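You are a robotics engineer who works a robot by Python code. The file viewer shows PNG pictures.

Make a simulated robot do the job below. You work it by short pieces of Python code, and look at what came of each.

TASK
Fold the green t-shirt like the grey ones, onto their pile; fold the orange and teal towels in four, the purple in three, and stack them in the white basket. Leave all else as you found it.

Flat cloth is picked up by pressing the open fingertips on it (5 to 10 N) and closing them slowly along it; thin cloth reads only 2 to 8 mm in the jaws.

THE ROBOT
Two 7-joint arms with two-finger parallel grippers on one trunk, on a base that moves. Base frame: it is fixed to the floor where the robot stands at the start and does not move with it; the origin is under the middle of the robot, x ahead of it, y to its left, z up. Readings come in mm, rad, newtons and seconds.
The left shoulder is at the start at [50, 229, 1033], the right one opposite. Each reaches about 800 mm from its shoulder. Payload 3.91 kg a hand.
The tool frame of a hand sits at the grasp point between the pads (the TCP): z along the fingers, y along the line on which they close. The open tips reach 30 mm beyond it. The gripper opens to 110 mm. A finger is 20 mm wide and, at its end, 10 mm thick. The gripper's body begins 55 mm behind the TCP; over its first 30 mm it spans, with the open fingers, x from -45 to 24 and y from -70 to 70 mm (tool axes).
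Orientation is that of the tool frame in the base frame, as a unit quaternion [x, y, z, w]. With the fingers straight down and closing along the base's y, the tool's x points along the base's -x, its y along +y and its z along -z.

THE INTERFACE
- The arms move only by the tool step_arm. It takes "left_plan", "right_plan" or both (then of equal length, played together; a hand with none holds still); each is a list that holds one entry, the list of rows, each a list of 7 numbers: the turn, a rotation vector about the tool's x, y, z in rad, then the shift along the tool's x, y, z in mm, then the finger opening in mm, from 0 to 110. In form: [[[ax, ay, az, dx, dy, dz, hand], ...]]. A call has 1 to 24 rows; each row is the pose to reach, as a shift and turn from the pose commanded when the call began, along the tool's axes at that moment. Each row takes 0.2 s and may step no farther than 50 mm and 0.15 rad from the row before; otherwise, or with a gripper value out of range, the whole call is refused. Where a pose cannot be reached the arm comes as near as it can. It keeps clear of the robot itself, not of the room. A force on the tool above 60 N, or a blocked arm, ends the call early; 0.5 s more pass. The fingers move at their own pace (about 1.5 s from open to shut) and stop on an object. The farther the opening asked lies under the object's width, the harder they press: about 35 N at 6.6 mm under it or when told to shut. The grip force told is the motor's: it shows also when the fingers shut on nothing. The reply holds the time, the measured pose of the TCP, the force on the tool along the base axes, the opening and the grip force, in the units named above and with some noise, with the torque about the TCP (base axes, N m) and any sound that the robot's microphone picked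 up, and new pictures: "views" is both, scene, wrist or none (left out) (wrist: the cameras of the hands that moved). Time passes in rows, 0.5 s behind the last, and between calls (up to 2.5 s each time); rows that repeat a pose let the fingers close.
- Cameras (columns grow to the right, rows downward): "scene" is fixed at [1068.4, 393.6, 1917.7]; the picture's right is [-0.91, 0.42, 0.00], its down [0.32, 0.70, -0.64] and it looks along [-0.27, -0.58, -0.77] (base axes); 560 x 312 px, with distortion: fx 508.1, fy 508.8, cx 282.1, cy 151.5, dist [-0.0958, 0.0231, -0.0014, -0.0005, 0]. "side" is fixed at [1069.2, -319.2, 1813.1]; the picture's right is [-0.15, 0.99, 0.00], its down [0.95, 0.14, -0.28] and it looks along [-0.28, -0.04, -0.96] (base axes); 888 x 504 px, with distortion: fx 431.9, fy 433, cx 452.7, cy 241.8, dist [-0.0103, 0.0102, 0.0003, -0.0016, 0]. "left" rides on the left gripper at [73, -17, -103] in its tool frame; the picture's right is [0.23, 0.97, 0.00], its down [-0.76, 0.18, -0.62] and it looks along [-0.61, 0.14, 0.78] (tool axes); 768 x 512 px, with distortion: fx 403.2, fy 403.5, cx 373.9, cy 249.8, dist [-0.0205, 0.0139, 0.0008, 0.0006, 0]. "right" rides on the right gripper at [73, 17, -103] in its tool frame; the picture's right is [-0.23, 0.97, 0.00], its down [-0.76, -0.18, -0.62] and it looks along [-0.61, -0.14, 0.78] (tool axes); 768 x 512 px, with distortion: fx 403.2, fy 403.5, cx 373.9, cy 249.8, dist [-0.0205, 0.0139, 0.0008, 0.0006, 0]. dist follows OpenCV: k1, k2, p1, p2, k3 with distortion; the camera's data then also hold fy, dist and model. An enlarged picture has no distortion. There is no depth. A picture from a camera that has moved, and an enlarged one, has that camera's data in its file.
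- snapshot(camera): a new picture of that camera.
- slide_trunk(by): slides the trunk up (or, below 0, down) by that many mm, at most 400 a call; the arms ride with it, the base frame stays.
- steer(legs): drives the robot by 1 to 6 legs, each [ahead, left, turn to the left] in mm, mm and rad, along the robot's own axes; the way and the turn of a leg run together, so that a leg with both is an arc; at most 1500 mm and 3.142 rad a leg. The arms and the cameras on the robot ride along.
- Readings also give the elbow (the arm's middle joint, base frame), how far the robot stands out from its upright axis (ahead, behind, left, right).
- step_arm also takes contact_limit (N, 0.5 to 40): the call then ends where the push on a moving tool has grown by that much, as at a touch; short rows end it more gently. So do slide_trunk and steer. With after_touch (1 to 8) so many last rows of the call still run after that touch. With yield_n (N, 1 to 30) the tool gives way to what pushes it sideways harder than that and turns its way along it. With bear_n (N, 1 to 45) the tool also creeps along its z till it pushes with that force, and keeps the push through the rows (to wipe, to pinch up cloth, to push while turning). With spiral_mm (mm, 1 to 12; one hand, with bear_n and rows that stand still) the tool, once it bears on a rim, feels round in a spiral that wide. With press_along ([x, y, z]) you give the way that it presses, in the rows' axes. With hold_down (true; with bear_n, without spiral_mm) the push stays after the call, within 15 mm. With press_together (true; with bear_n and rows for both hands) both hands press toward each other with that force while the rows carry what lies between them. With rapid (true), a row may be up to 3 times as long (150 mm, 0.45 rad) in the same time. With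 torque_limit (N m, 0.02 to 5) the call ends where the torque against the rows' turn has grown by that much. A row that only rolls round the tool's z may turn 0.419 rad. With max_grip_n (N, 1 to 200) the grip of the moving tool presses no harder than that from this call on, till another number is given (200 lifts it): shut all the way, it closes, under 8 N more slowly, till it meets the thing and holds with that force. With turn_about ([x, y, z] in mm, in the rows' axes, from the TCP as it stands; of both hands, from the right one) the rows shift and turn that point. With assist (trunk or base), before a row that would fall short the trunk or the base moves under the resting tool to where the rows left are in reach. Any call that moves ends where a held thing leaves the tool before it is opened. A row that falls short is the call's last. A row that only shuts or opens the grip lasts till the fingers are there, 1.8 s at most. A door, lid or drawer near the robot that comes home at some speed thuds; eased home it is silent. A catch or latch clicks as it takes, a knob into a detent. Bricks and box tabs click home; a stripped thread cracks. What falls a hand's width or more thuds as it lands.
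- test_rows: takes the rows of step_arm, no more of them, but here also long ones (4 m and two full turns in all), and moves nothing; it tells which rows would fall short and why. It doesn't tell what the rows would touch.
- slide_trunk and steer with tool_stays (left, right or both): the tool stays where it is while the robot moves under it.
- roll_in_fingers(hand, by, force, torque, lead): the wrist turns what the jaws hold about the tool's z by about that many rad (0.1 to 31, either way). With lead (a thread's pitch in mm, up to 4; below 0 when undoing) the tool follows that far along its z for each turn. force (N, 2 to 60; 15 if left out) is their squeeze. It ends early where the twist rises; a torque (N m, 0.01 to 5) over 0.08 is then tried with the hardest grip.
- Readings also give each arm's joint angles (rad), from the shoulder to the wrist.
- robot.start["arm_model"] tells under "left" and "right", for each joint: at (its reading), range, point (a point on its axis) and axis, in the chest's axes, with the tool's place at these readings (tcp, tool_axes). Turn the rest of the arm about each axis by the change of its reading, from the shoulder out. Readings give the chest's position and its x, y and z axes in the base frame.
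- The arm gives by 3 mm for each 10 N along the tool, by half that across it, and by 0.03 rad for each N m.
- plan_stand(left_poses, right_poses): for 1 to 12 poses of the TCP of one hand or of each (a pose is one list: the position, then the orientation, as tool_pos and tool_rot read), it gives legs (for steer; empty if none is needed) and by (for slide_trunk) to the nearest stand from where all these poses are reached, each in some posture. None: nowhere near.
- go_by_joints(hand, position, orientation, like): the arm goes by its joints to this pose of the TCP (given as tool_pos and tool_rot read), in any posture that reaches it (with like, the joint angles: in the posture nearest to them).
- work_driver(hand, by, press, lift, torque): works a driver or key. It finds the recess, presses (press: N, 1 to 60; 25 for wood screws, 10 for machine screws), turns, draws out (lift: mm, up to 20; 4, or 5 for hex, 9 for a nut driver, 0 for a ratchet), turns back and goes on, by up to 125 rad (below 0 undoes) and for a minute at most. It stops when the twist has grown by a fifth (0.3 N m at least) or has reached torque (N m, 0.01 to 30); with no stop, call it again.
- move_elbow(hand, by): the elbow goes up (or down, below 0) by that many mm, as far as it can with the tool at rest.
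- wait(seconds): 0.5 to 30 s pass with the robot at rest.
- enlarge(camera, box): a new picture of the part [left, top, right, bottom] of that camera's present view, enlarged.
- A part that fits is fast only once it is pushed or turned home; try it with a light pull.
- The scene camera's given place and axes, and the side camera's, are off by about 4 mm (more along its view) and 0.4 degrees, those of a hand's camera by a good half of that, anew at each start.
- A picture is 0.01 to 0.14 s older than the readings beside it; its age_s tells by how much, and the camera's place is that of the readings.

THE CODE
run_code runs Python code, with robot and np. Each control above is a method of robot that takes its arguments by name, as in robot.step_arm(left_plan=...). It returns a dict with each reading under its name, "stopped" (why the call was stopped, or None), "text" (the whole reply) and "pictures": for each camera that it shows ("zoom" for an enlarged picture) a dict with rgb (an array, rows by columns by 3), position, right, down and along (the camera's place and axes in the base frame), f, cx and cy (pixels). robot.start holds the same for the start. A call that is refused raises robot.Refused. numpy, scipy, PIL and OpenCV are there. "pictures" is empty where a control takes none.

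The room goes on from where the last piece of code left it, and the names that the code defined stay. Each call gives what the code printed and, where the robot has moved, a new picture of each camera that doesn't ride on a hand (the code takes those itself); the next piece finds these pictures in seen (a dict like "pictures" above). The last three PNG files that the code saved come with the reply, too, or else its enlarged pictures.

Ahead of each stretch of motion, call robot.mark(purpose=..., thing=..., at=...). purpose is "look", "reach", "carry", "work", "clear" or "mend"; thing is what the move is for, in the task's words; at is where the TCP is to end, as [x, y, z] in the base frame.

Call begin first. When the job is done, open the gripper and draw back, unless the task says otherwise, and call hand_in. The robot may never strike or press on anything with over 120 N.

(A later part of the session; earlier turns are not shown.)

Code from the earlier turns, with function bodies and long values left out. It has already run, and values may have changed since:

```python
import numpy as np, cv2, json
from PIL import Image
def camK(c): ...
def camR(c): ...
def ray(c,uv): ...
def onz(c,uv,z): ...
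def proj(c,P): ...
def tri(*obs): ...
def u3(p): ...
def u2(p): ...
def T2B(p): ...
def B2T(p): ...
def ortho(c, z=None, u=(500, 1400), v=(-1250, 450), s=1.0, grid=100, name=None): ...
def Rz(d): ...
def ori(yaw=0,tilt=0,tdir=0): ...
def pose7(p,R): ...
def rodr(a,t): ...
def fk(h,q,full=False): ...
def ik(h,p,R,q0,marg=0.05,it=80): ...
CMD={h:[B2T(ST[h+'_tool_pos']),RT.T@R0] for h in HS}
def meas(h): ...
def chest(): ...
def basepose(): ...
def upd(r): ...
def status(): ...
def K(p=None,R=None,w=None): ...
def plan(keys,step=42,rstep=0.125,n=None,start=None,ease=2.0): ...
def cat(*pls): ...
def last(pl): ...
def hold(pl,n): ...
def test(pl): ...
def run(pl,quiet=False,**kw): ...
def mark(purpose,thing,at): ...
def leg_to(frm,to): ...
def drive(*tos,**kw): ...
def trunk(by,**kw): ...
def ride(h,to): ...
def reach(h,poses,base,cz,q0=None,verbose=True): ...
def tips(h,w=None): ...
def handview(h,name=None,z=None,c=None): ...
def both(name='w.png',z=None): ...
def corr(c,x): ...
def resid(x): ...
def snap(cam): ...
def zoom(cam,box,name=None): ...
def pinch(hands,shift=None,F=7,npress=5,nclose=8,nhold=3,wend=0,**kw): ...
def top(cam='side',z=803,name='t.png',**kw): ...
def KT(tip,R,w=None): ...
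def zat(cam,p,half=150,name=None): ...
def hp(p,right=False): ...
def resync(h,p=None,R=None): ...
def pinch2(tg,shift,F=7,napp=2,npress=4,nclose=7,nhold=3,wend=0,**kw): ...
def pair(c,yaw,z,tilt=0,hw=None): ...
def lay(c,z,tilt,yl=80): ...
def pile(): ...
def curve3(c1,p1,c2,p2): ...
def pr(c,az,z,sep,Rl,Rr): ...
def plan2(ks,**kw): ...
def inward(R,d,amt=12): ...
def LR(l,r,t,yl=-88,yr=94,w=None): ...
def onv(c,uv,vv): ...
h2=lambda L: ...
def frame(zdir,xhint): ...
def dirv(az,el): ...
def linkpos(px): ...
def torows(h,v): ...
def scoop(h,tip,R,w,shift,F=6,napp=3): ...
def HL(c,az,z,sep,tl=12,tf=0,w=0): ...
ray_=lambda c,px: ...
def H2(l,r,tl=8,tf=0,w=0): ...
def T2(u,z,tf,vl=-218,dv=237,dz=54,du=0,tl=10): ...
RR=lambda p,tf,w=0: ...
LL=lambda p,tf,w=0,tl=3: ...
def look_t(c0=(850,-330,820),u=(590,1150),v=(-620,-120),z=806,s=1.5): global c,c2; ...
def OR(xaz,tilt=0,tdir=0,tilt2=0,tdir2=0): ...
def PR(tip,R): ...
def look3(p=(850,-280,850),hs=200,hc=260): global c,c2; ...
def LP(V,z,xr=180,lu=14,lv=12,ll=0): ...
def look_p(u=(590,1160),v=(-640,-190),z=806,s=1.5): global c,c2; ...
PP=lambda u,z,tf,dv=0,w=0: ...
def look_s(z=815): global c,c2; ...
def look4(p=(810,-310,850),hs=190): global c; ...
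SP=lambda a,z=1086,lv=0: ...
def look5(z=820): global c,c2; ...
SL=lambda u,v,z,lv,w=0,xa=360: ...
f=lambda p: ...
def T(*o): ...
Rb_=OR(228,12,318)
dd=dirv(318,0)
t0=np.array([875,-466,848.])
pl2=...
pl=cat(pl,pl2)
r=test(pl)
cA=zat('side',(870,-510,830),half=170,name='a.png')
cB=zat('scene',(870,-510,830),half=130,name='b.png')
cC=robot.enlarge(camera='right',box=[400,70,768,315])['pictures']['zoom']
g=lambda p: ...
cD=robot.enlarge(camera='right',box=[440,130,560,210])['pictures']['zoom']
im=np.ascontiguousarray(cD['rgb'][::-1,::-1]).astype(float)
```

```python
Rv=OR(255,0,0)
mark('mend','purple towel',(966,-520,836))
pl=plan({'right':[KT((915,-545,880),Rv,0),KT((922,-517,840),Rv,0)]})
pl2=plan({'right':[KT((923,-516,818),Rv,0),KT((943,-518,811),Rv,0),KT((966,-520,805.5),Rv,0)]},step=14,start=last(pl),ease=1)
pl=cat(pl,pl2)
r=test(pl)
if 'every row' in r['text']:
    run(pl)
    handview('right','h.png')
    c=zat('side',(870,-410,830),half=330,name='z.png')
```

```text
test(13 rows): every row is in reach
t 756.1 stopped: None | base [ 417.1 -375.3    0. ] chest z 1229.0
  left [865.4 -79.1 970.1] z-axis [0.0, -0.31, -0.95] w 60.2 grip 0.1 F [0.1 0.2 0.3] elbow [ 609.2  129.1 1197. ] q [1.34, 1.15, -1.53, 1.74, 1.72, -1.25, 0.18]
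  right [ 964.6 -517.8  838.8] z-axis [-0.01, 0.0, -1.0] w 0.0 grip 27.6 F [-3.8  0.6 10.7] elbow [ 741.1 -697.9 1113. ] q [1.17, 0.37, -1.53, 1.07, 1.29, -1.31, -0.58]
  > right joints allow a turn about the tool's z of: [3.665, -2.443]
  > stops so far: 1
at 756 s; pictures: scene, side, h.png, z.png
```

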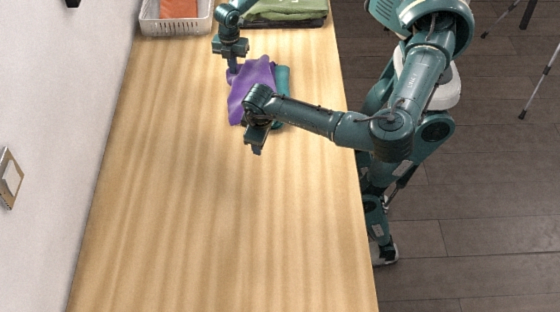

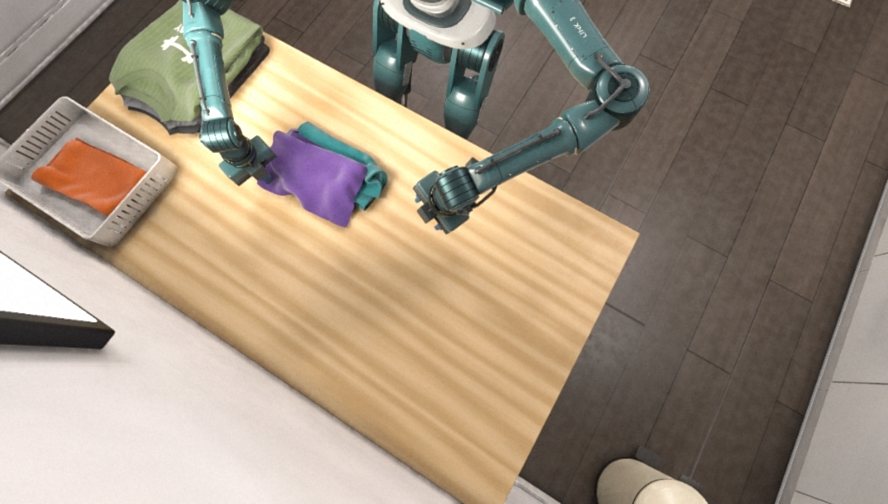

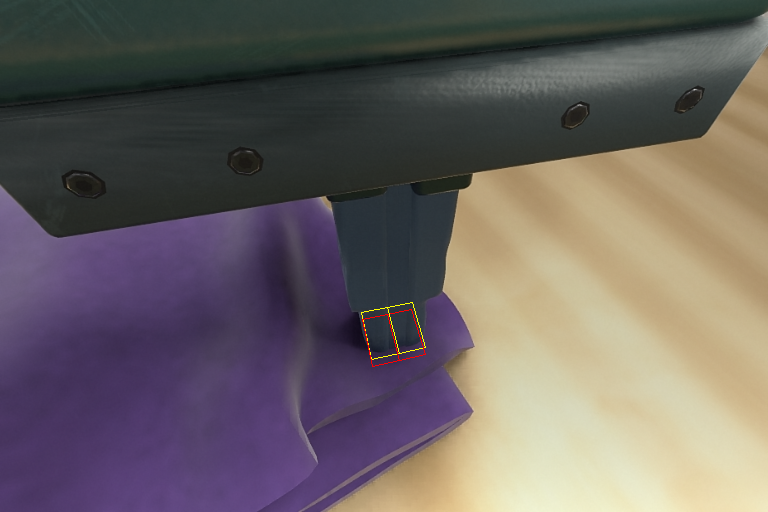

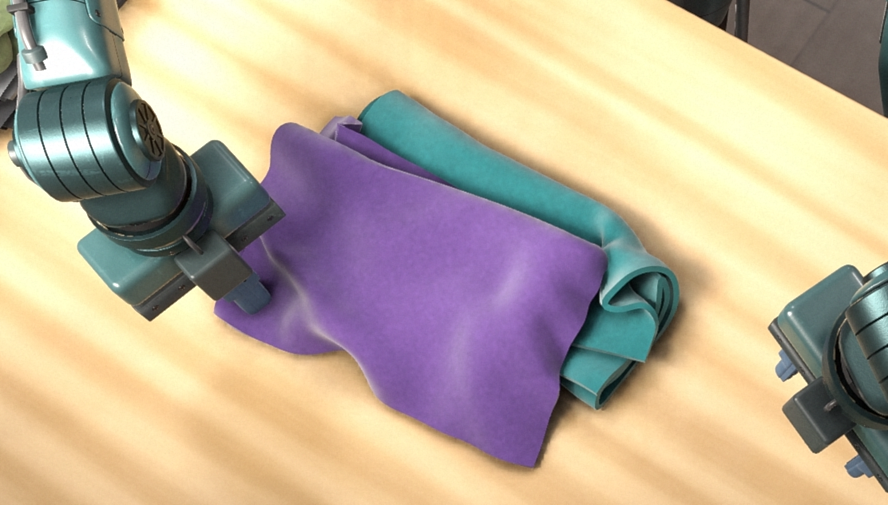

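```python
mark('mend','purple towel',(850,-545,925))
Rn2=OR(262,12,352)
pl=plan({'right':[KT((963,-520,850),Rv,0),KT((860,-545,900),Rn2,48)]})
run(pl)
look5()
```

```text
t 757.9 stopped: None | base [ 418.4 -375.7    0. ] chest z 1229.7
  left [866.2 -79.3 969.9] z-axis [0.0, -0.31, -0.95] w 60.2 grip 0.1 F [0.  0.2 0.3] elbow [ 609.3  129.1 1198. ] q [1.34, 1.15, -1.53, 1.74, 1.72, -1.25, 0.18]
  right [ 855.1 -545.5  925.5] z-axis [0.2, -0.02, -0.98] w 47.6 grip 0.0 F [0.  0.4 0.4] elbow [ 689.  -809.6 1154.2] q [1.24, 0.78, -1.57, 1.96, 1.06, -1.4, -0.21]
  > right joints allow a turn about the tool's z of: [3.84, -2.967]
  > stops so far: 1
at 758 s; pictures: scene, side, z.png, t.png, w.png
```

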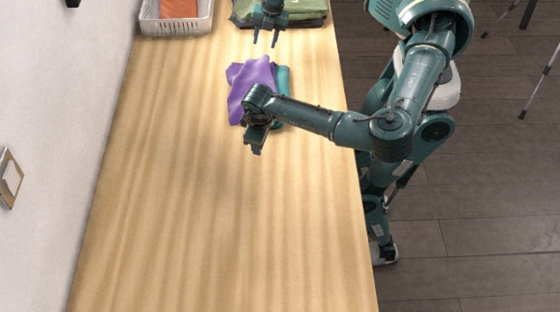

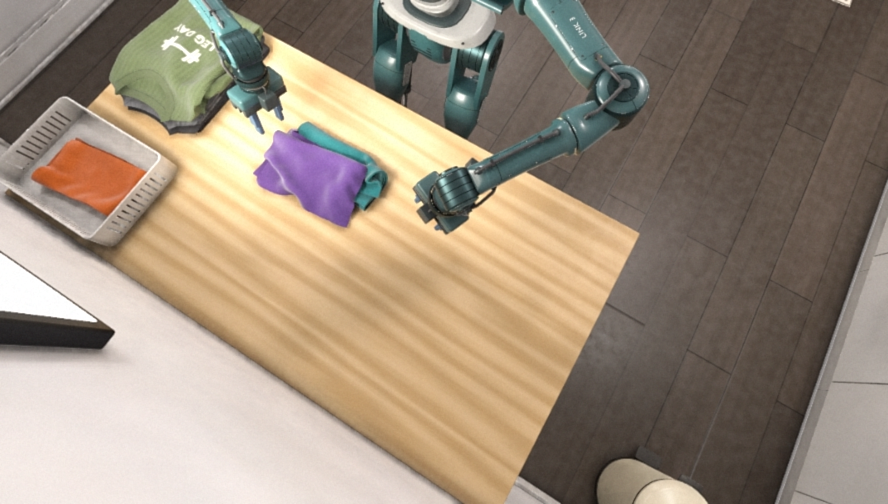

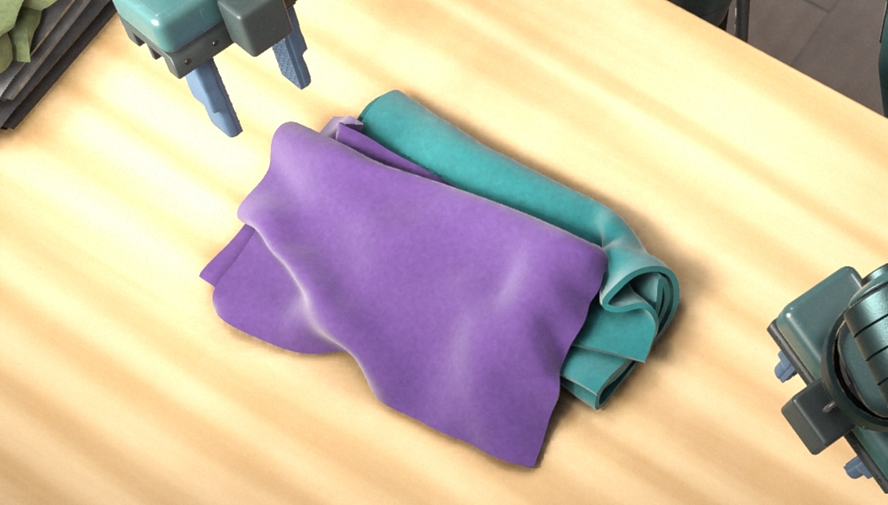

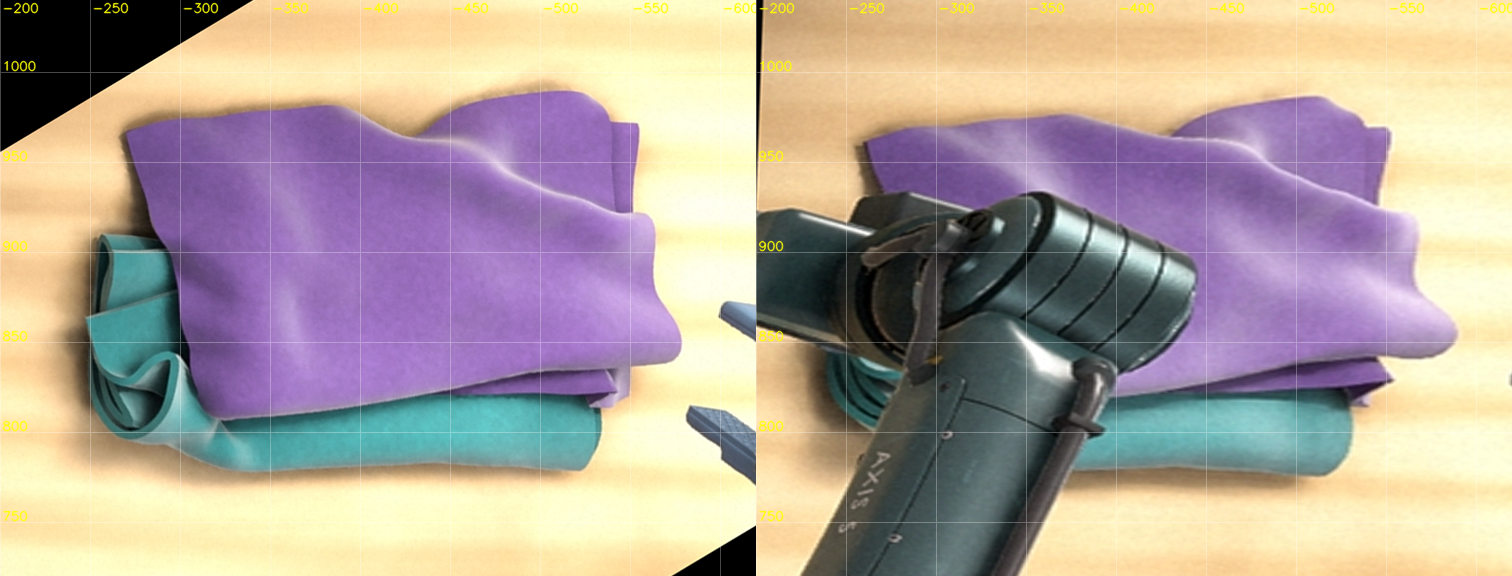

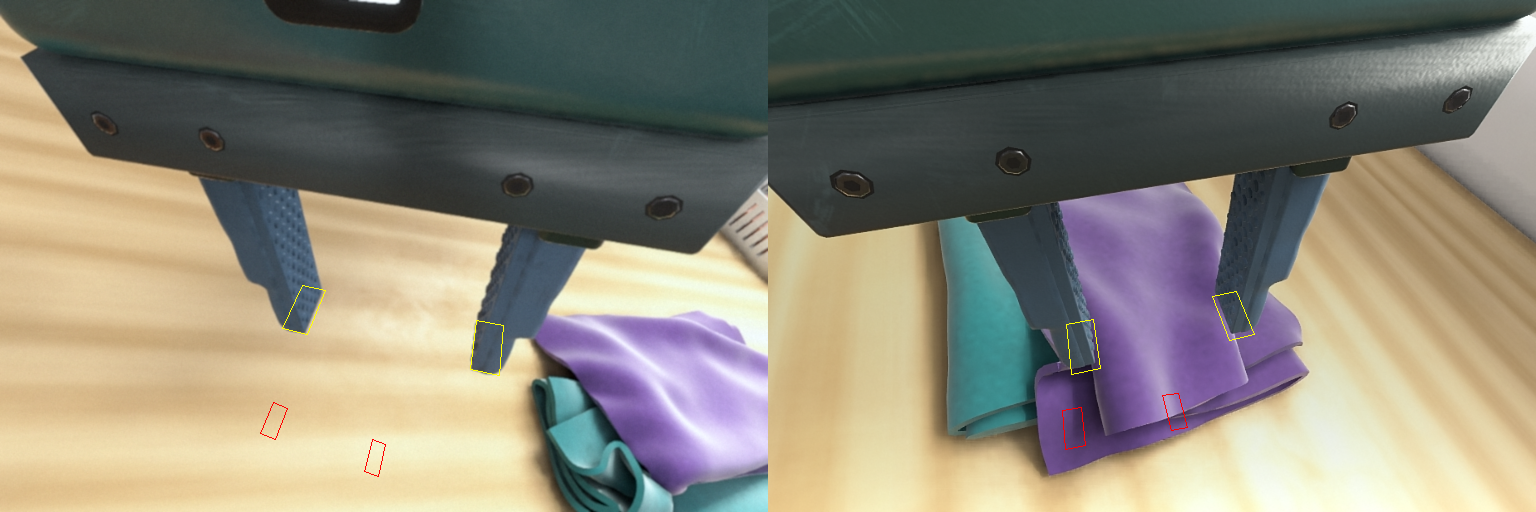

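```python
cA=zat('side',(860,-520,830),half=130,name='a.png'); cB=zat('scene',(860,-520,830),half=110,name='b.png')
cC=robot.enlarge(camera='right',box=[270,15,600,235])['pictures']['zoom']
Image.fromarray(np.ascontiguousarray(cC['rgb'][::-1,::-1])).resize((1152,768),Image.LANCZOS).save('c.png')
```

```text
at 758 s; pictures: a.png, b.png, c.png
```

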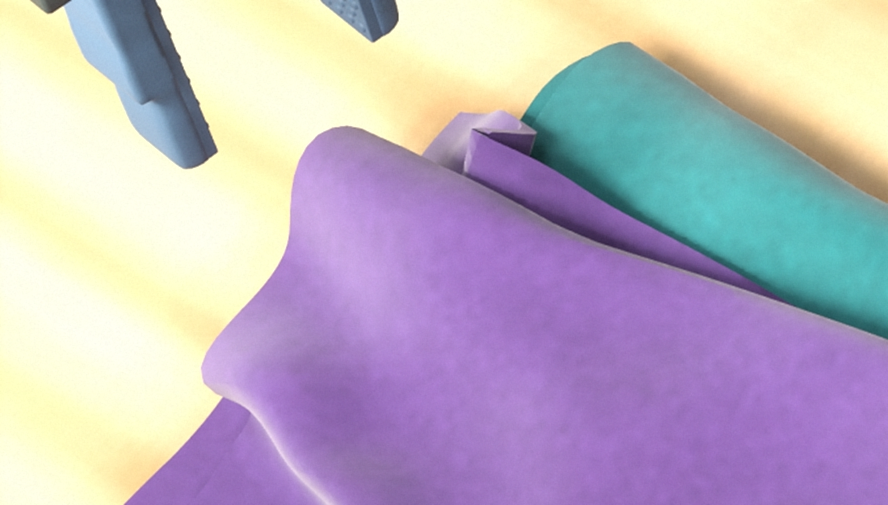

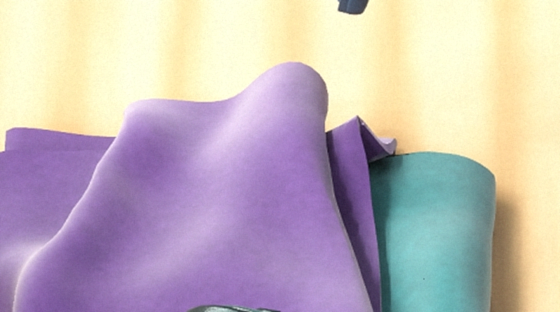

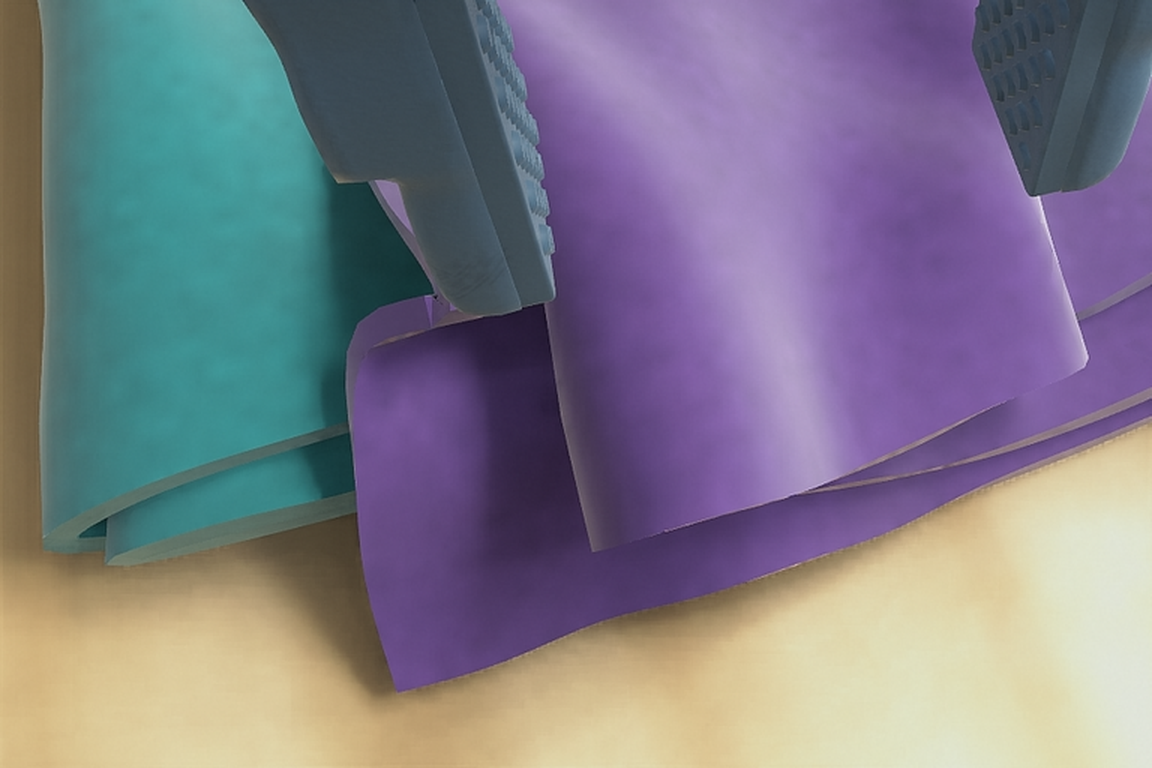

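```python
print('N',T((cA,(352,127)),(cB,(322,75)),(cC,g((594,550)))))
print('A',T((cA,(208,385)),(cB,(128,106)),(cC,g((1086,364)))))
print('bottom corner',T((cA,(463,113)),(cC,g((399,690)))))
print('wr top',T((cA,(472,130)),(cB,(359,117)),(cC,g((435,297)))))
print('wr2',T((cA,(536,133)),(cB,(396,148)),(cC,g((355,340)))))
print('teal corner',T((cA,(627,43)),(cB,(494,176)),(cC,g((45,545)))))
print('teal top edge', T((cA,(545,90)),(cC,g((260,448)))))
P=curve3(cA,np.array([(352,127),(420,155),(470,178),(580,235),(700,272),(790,302)],float),cB,np.array([(326,85),(326,120),(332,180),(345,230),(368,300)],float))
print(P)
```

```text
N (array([ 843., -560.,  836.]), [0.7, 0.3, 0.5])
A (array([ 923., -553.,  828.]), [1.8, 2.6, 2.7])
bottom corner (array([ 816., -560.,  802.]), [1.4, 1.4])
wr top (array([ 829., -525.,  845.]), [1.3, 1.2, 0.5])
wr2 (array([ 817., -521.,  830.]), [0.9, 2.9, 2.3])
teal corner (array([ 775., -529.,  809.]), [0.2, 0.4, 0.4])
teal top edge (array([ 804., -530.,  824.]), [0.4, 0.4])
[352. 127.] [ 840.9 -567.3  825.5] [0.2, 0.2]
[420. 155.] [ 841.2 -538.4  837.3] [0.0, 0.0]
[470. 178.] [ 841.1 -519.7  841.8] [0.1, 0.1]
[580. 235.] [ 838.3 -487.5  836.6] [0.0, 0.0]
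[700. 272.] [ 833.5 -447.5  846.5] [0.0, 0.0]
[790. 302.] [ 828.5 -421.9  846.6] [0.0, 0.0]
None
at 758 s; pictures: none, as the robot has not moved
```

```python
Rn2=OR(266,14,356)
Cn=np.array([855,-550,822.])
mark('mend','purple towel',Cn-30*Rn2[:,2])
pl=plan({'right':[KT(Cn+[-3,0,22],Rn2,52)]},n=3)
CM=dict(CMD); 
rows=pl['right']
p=Cn-30*Rn2[:,2]
rows=rows+[(p+[-1,0,8],Rn2,52),(p,Rn2,52)]+[(p,Rn2,w) for w in (44,36,28,20,12,0,0,0)]
r=run({'right':rows},max_grip_n=200)
handview('right','h.png',z=822)
```

```text
t 762.0 stopped: None | base [ 418.3 -375.6    0. ] chest z 1229.1
  left [866.2 -79.3 969.9] z-axis [0.0, -0.31, -0.95] w 60.2 grip 0.1 F [0.1 0.4 0.4] elbow [ 609.1  129.  1197. ] q [1.34, 1.15, -1.53, 1.74, 1.72, -1.25, 0.18]
  right [ 847.2 -549.6  850.5] z-axis [0.24, -0.01, -0.97] w 8.3 grip 24.8 F [0.1 0.2 1.2] elbow [ 679.  -807.1 1125. ] q [1.12, 0.78, -1.67, 1.89, 0.88, -1.22, -0.23]
  > right joints allow a turn about the tool's z of: [4.363, -3.142]
  > stops so far: 1
at 762 s; pictures: scene, side, h.png
```

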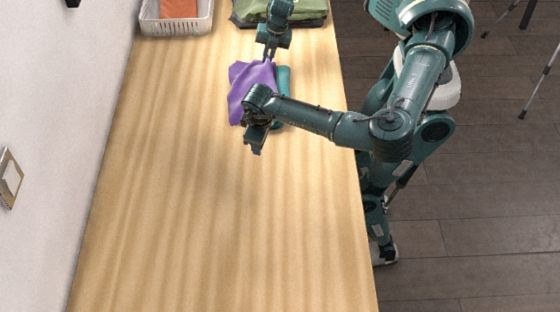

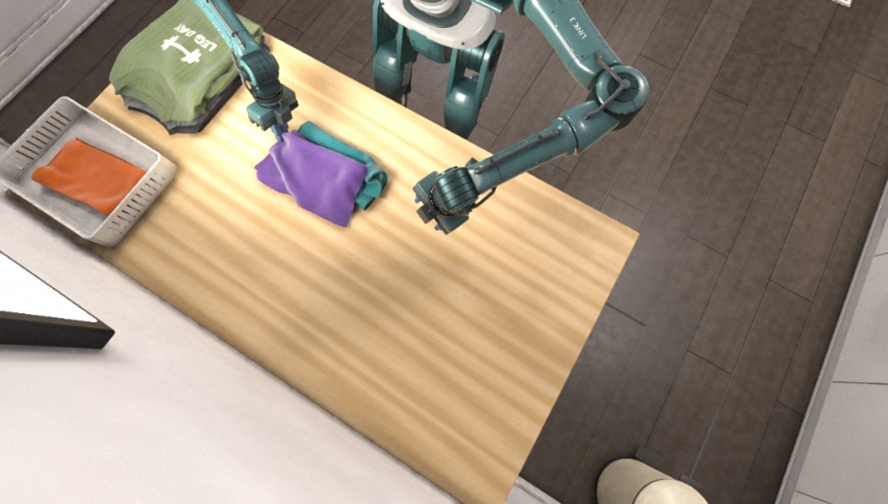

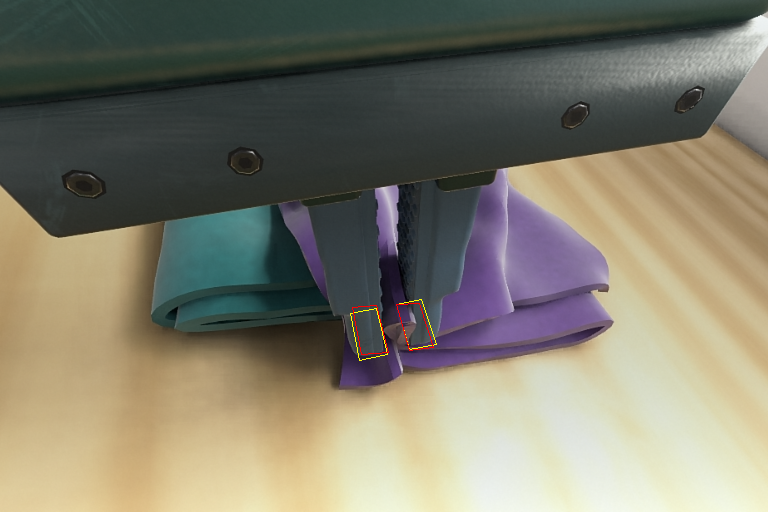

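```python
E=np.array([820,-546,830.])
mark('mend','purple towel',E-30*Rn2[:,2])
pl=plan({'right':[KT((848,-549,840),Rn2,0),KT((826,-547,843),Rn2,0),KT(E,Rn2,0)]},step=16,ease=1)
p=pl['right'][-1][0]
pl=cat(pl,{'right':[(p,Rn2,26),(p,Rn2,26)]})
run(pl,quiet=True,max_grip_n=200)
mark('clear','purple towel',(800,-640,990))
run(plan({'right':[KT(E+[-8,-6,35],Rn2,28),KT((815,-640,955),OR(266,8,60),30)]}))
look5()
```

```text
t 765.5 stopped: None | base [ 418.3 -375.7    0. ] chest z 1229.2
  left [866.1 -79.4 969.9] z-axis [0.0, -0.31, -0.95] w 60.2 grip 0.1 F [0.  0.2 0.4] elbow [ 609.1  129.  1197. ] q [1.34, 1.15, -1.53, 1.74, 1.72, -1.25, 0.18]
  right [ 812.7 -644.1  984.8] z-axis [0.07, 0.13, -0.99] w 29.2 grip 0.0 F [0.1 0.3 0.5] elbow [ 594.5 -886.5 1199.1] q [1.33, 1.2, -1.48, 2.08, 1.46, -1.35, -0.62]
  > right joints allow a turn about the tool's z of: [3.491, -2.269]
  > stops so far: 1
at 766 s; pictures: scene, side, z.png, t.png, w.png
```

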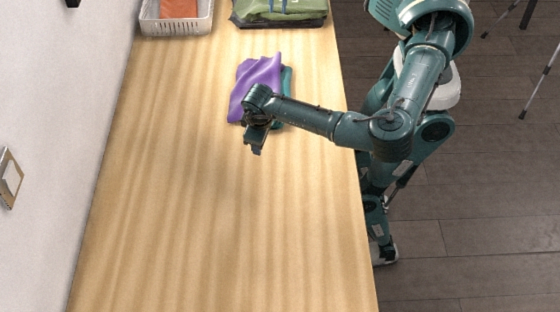

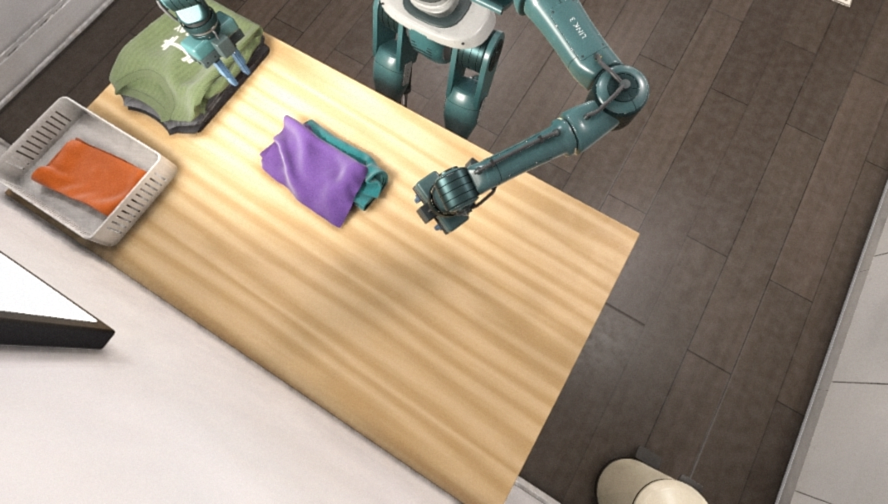

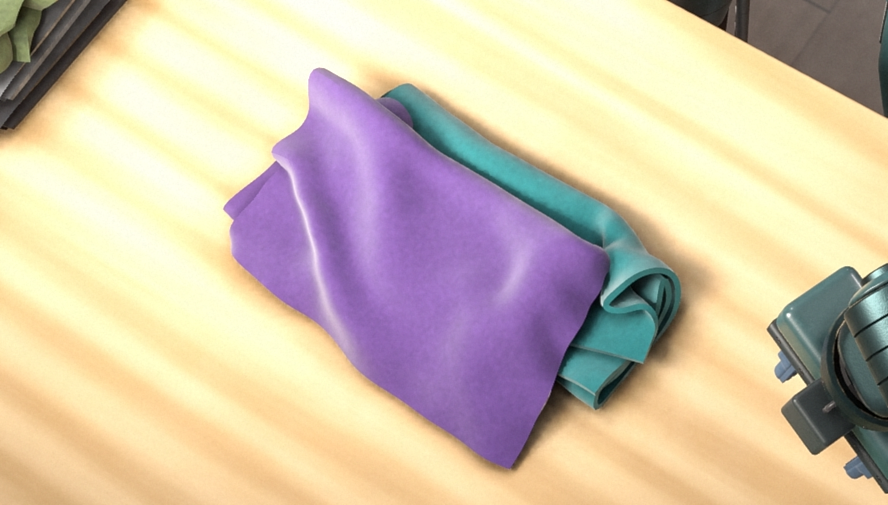

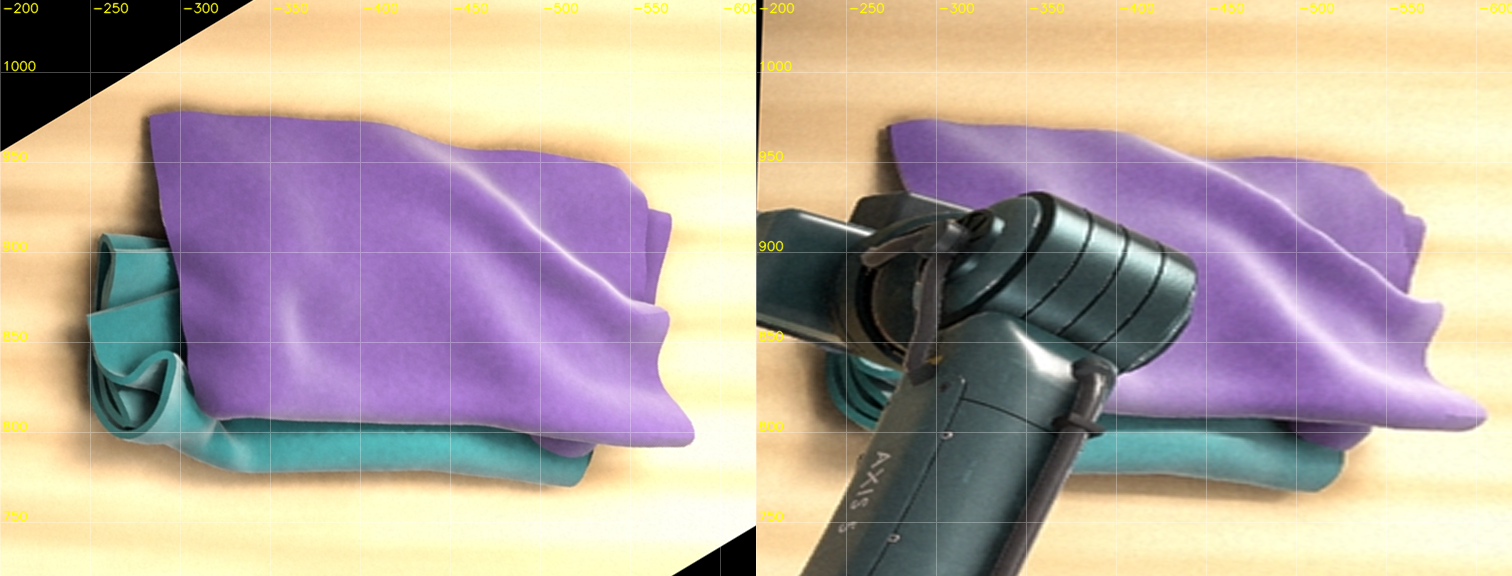

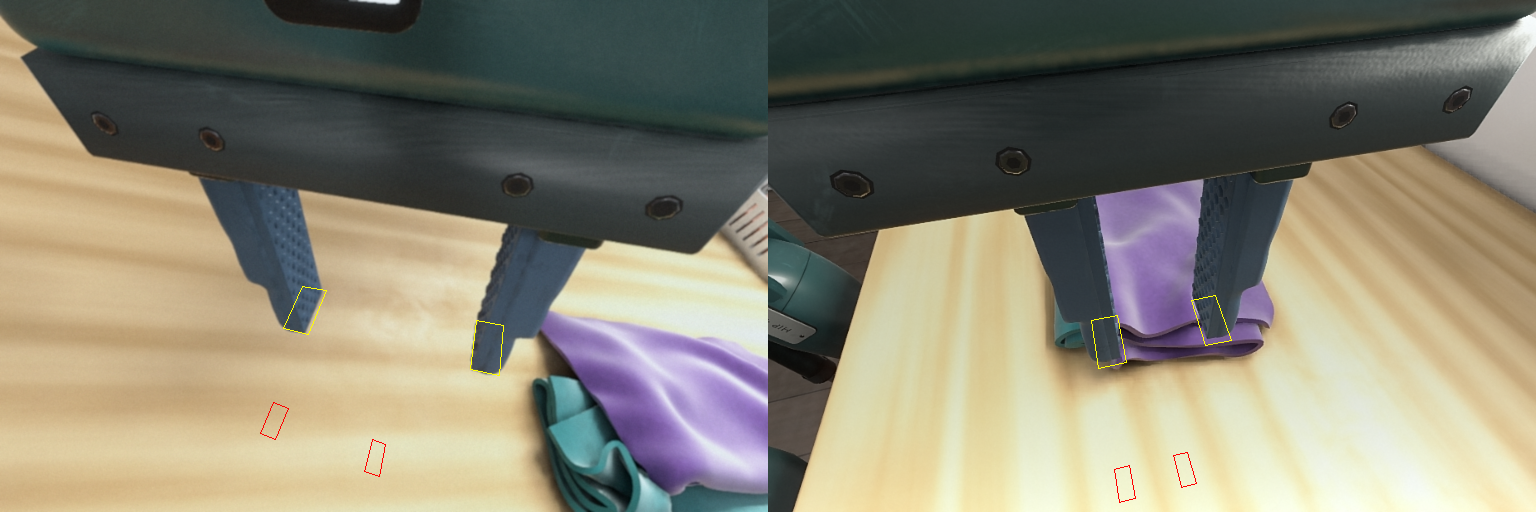

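```python
cA=zat('side',(875,-290,830),half=170,name='a.png')
cC=robot.enlarge(camera='left',box=[0,0,300,200])['pictures']['zoom']
Image.fromarray(np.ascontiguousarray(cC['rgb'][::-1,::-1])).resize((1152,768),Image.LANCZOS).save('c.png')
cK=zat('side',(1170,-890,840),half=260); Image.fromarray(ortho(cK,z=878,u=(1000,1350),v=(-1120,-680),s=2,grid=50)).save('k.png')
for x in (180,0):
    print('x',x)
    reach('left',[PR((877,-305,815),OR(x,10,270)),PR((877,-400,1000),OR(x,10,270)),PR((850,-480,1130),OR(x,10,270))],(418,-376,0),1229)
    reach('left',[PR((1170,-1030,1125),OR(x,20,270)),PR((1170,-1035,1065),OR(x,20,270)),PR((1170,-900,930),OR(x,15,270)),PR((1170,-806,845),OR(x,10,270))],(397,-835,-58.6),1229)
```

```text
x 180
left [ 877.  -299.8  844.5] err 0.0 0.0 q [1.21, 0.48, -1.7, 1.52, 1.34, -1.12, 1.07] elbow [ 732.4  -20.7 1126. ] d 470 
left [ 877.  -394.8 1029.5] err 0.1 0.0 q [1.5, 0.28, -1.52, 1.56, 1.55, -1.44, 1.27] elbow [ 770.8  -80.6 1208.3] d 462 
left [ 850.  -474.8 1159.5] err 0.0 0.0 q [1.72, 0.02, -1.37, 1.38, 1.71, -1.62, 1.38] elbow [ 774.5 -159.  1278.1] d 497 
left [ 1170.  -1019.7  1153.2] err 0.0 0.0 q [1.73, 0.96, -1.4, 0.6, 1.65, -1.6, 0.69] elbow [ 925.2 -794.4 1262.8] d 594 
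left [ 1170.  -1024.7  1093.2] err 0.2 0.0 q [1.59, 1.0, -1.39, 0.68, 1.69, -1.48, 0.7] elbow [ 927.9 -784.7 1235.8] d 588 
left [1170.  -892.2  959. ] err 0.0 0.0 q [1.24, 1.31, -1.43, 0.92, 1.84, -1.23, 0.57] elbow [ 919.4 -687.  1199.3] d 565 
left [1170.  -800.8  874.5] err 0.0 0.0 q [1.01, 1.34, -1.5, 0.81, 2.0, -1.08, 0.35] elbow [ 912.4 -669.6 1181.7] d 576 
x 0
left [ 877.  -299.8  844.5] err 0.0 0.0 q [1.22, 0.48, -1.72, 1.52, 1.35, -1.1, -2.06] elbow [ 734.   -21.  1129.7] d 470 
left [ 877.  -394.8 1029.5] err 0.1 0.0 q [1.51, 0.28, -1.54, 1.56, 1.57, -1.42, -1.87] elbow [ 770.9  -80.3 1212.6] d 462 
left [ 850.  -474.8 1159.5] err 0.0 0.0 q [1.73, 0.03, -1.39, 1.38, 1.73, -1.61, -1.76] elbow [ 773.9 -158.1 1282. ] d 497 
left [ 1170.  -1019.7  1153.2] err 0.0 0.0 q [1.71, 0.96, -1.35, 0.6, 1.61, -1.61, -2.46] elbow [ 925.4 -795.  1260.2] d 594 
left [ 1170.  -1024.7  1093.2] err 0.2 0.0 q [1.57, 1.0, -1.34, 0.68, 1.66, -1.49, -2.44] elbow [ 928.  -785.1 1232.8] d 588 
left [1170.  -892.2  959. ] err 0.0 0.0 q [1.2, 1.3, -1.38, 0.92, 1.82, -1.24, -2.57] elbow [ 919.  -686.5 1196.6] d 564 
left [1170.  -800.8  874.5] err 0.0 0.0 q [0.97, 1.34, -1.44, 0.81, 1.98, -1.08, -2.78] elbow [ 911.8 -668.5 1179.7] d 576
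at 766 s; pictures: a.png, c.png, k.png
```

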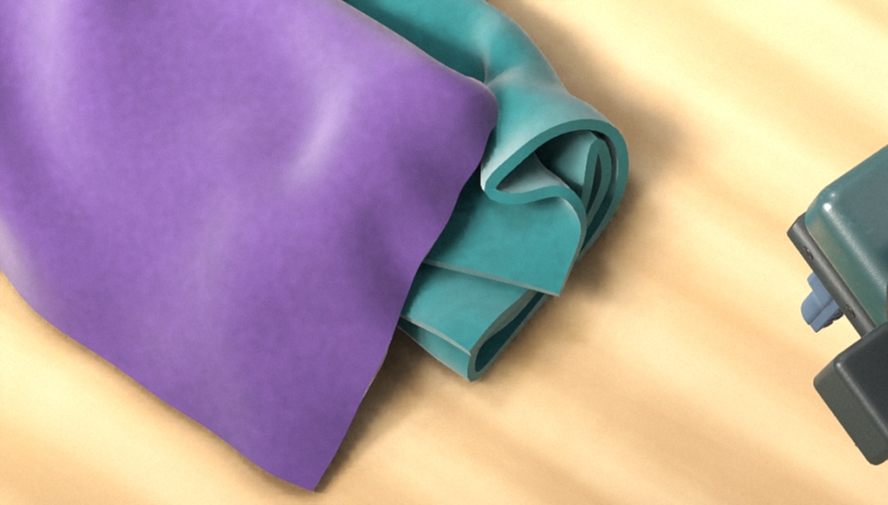

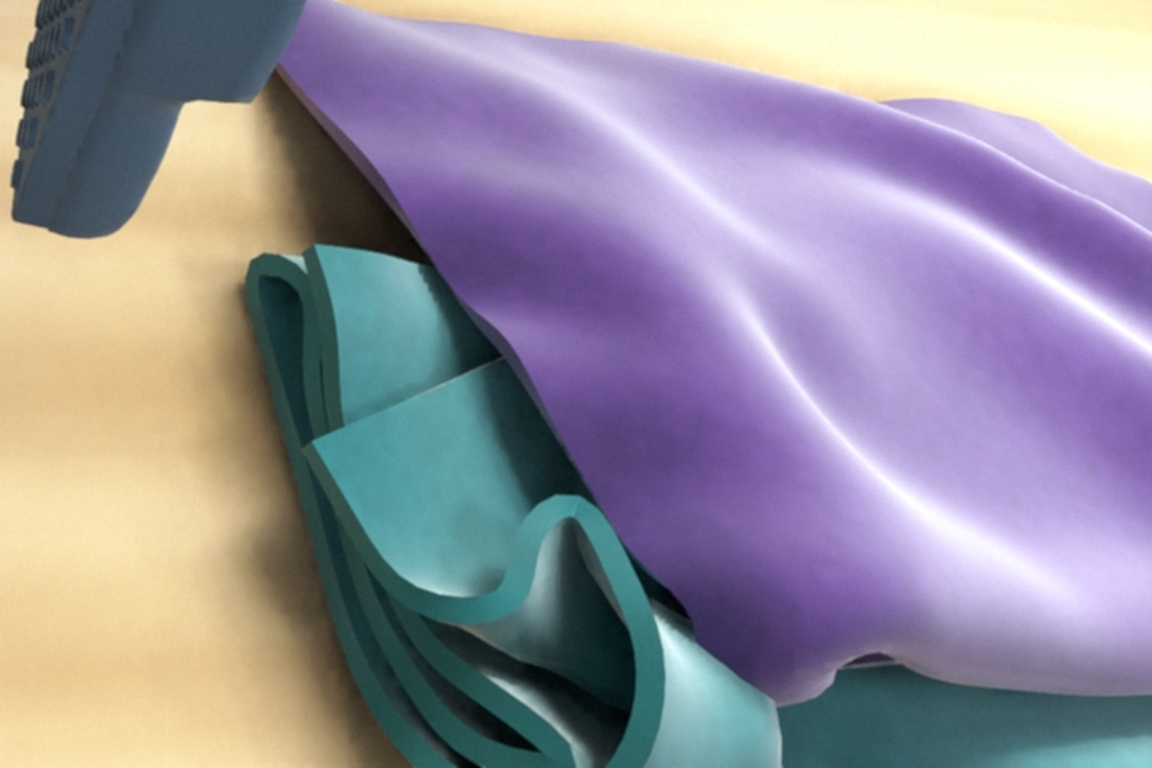

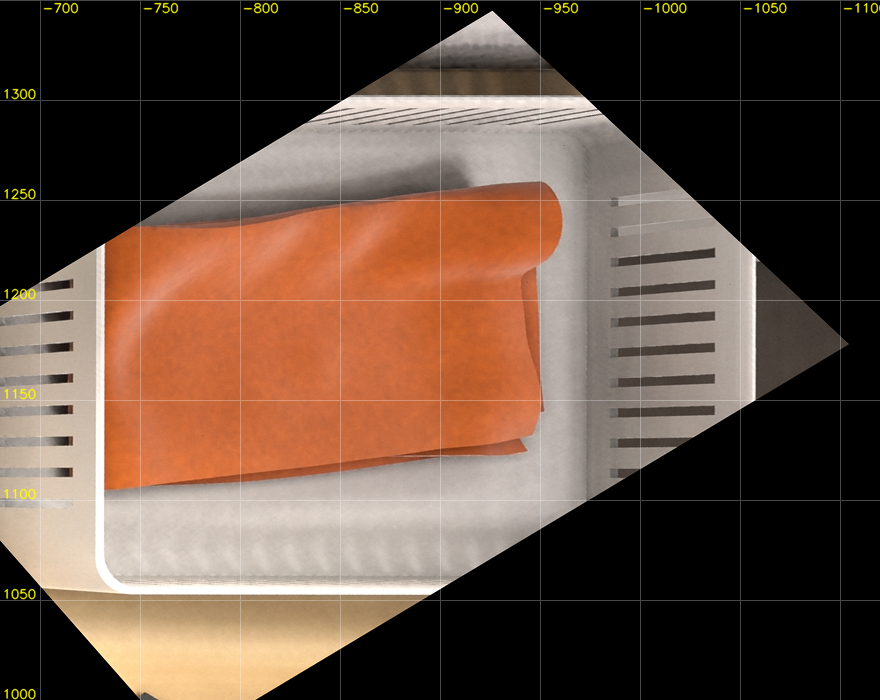

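```python
c=snap('scene'); cs=snap('side')
Image.fromarray(c['rgb']).resize((1400,780),Image.LANCZOS).save('a.png')
for p in ((485,36),(520,108),(519,35)):
    print(p,np.round(B2T(onz(c,p,0))))
print(np.round(B2T(c['position'])),np.round(B2T(cs['position'])))
Rg=OR(180,12,0)
reach('left',[PR((865,-500,815),Rg),PR((865,-490,1130),Rg)],(418,-376,0),1229)
for cz in (1229,1150):
    reach('left',[PR((1175,-765,1135),Rg),PR((1175,-765,1050),Rg),PR((1175,-870,950),Rg),PR((1175,-985,850),Rg),PR((1175,-1010,850),Rg)],(397,-835,-58.6),cz)
```

```text
(485, 36) [ -506. -1747.     0.]
(520, 108) [ -511. -1112.     0.]
(519, 35) [ -732. -1755.     0.]
[ 837.  774. 1920.] [1111.  121. 1814.]
left [ 858.8 -500.   844.3] err 0.0 0.0 q [1.17, -0.17, -1.74, 1.13, 1.04, -1.29, 1.43] elbow [ 745.3 -219.5 1109.1] d 536 
left [ 858.8 -490.  1159.3] err 0.0 0.0 q [1.69, -0.12, -1.32, 1.33, 1.42, -1.8, 1.42] elbow [ 770.9 -203.2 1269. ] d 504 
left [1168.8 -765.  1164.3] err 0.0 0.0 q [1.62, 1.56, -1.19, 1.21, 1.28, -1.8, 0.6] elbow [ 894.2 -615.4 1237.4] d 525 
left [1168.8 -765.  1079.3] err 0.0 0.0 q [1.45, 1.64, -1.34, 1.29, 1.42, -1.51, 0.67] elbow [ 883.  -595.5 1233.7] d 512 
left [1168.8 -870.   979.3] err 0.0 0.0 q [1.34, 1.39, -1.5, 1.2, 1.43, -1.27, 0.87] elbow [ 914.4 -665.2 1212.9] d 527 
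left [1168.8 -985.   879.3] err 0.2 0.0 q [1.22, 0.95, -1.56, 0.75, 1.46, -1.1, 0.88] elbow [ 920.  -791.7 1161.9] d 582 
left [ 1168.8 -1010.    879.3] err 0.1 0.0 q [1.24, 0.85, -1.55, 0.63, 1.47, -1.11, 0.85] elbow [ 914.2 -821.  1157.1] d 592 
left [1168.8 -765.  1164.3] err 0.0 0.0 q [2.33, 1.42, -1.72, 1.04, 1.22, -1.96, 0.52] elbow [ 903.8 -643.2 1193.1] d 549 
left [1168.8 -765.  1079.3] err 0.0 0.0 q [2.19, 1.57, -1.79, 1.22, 1.3, -1.77, 0.61] elbow [ 893.  -613.1 1158.1] d 524 
left [1168.8 -870.   979.3] err 0.0 0.0 q [1.96, 1.39, -2.01, 1.22, 1.49, -1.41, 0.85] elbow [ 912.9 -661.3 1170.1] d 523 
left [1168.8 -985.   879.3] err 0.1 0.0 q [1.65, 1.01, -2.09, 0.91, 1.72, -1.12, 0.93] elbow [ 928.4 -779.8 1154.6] d 565 
left [ 1168.8 -1010.    879.3] err 0.0 0.0 q [1.62, 0.93, -2.07, 0.82, 1.75, -1.13, 0.92] elbow [ 925.5 -805.9 1150.3] d 576
at 766 s; pictures: a.png
```

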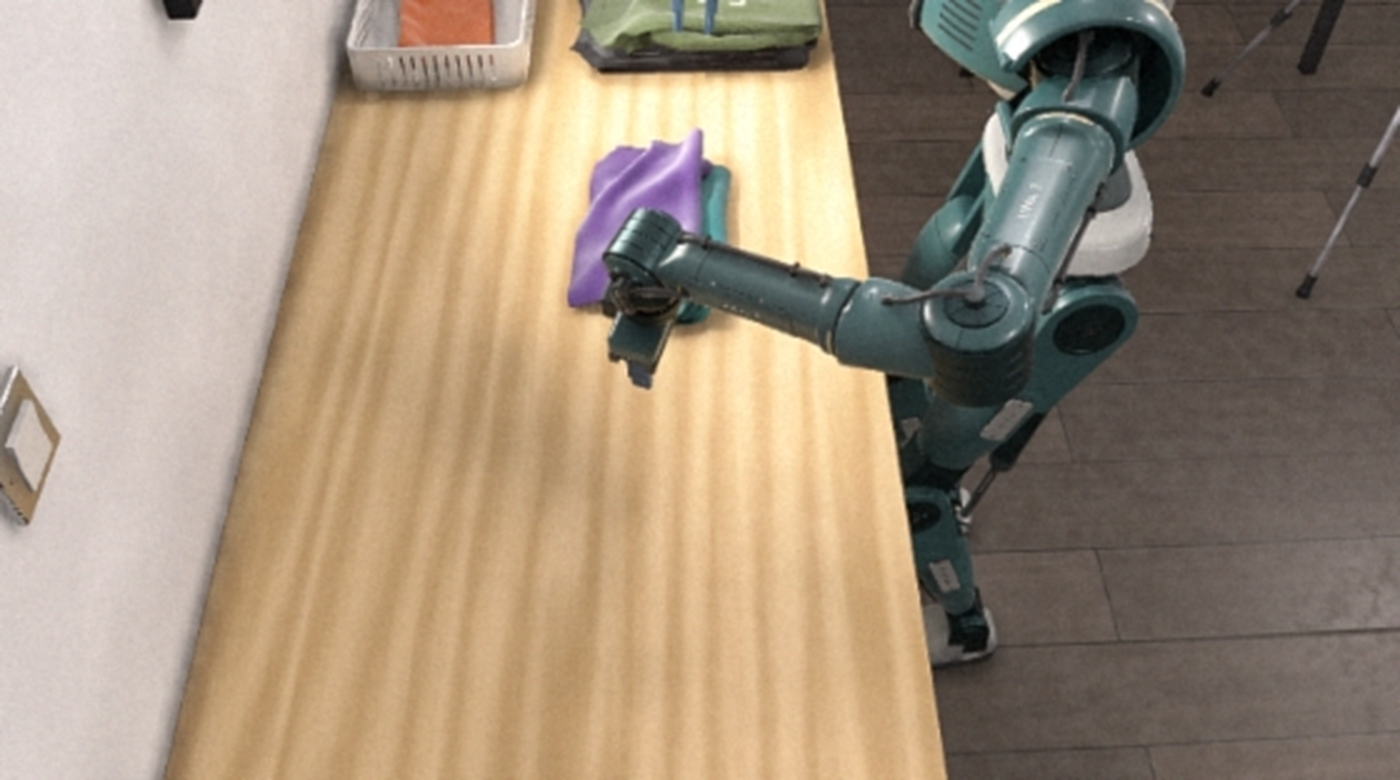

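```python
Rg=OR(180,10,0)
G=np.array([866,-481,826.])
mark('reach','teal and purple towels',G-30*Rg[:,2])
Rp=OR(262,0,0)
pl=plan({'left':[KT((862,-330,935),OR(172,8,330),72),KT(G+[-10,0,58],Rg,80)],
         'right':[KT((725,-690,985),OR(264,3,60),30),KT((695,-700,990),Rp,30)]})
r=test(pl)
if 'every row' in r['text']:
    run(pl)
    handview('left','h.png',z=835)
    c=zat('side',(870,-410,830),half=330,name='z.png')
```

```text
test(12 rows): every row is in reach
t 768.3 stopped: None | base [ 418.3 -375.7    0. ] chest z 1228.6
  left [ 850.8 -481.3  914. ] z-axis [0.18, 0.0, -0.98] w 78.0 grip 0.0 F [0.  0.  0.4] elbow [ 766.  -190.4 1152.1] q [1.33, -0.08, -1.7, 1.35, 1.18, -1.4, 1.49]
  right [ 695.1 -700.6 1019.5] z-axis [0.0, 0.0, -1.0] w 29.2 grip 0.1 F [0.  0.4 0.5] elbow [ 484.8 -914.9 1227.9] q [1.35, 1.58, -1.43, 2.44, 1.51, -1.52, -0.57]
  > left joints allow a turn about the tool's z of: [4.538, -2.094]
  > right joints allow a turn about the tool's z of: [3.491, -2.443]
  > stops so far: 1
at 768 s; pictures: scene, side, h.png, z.png
```

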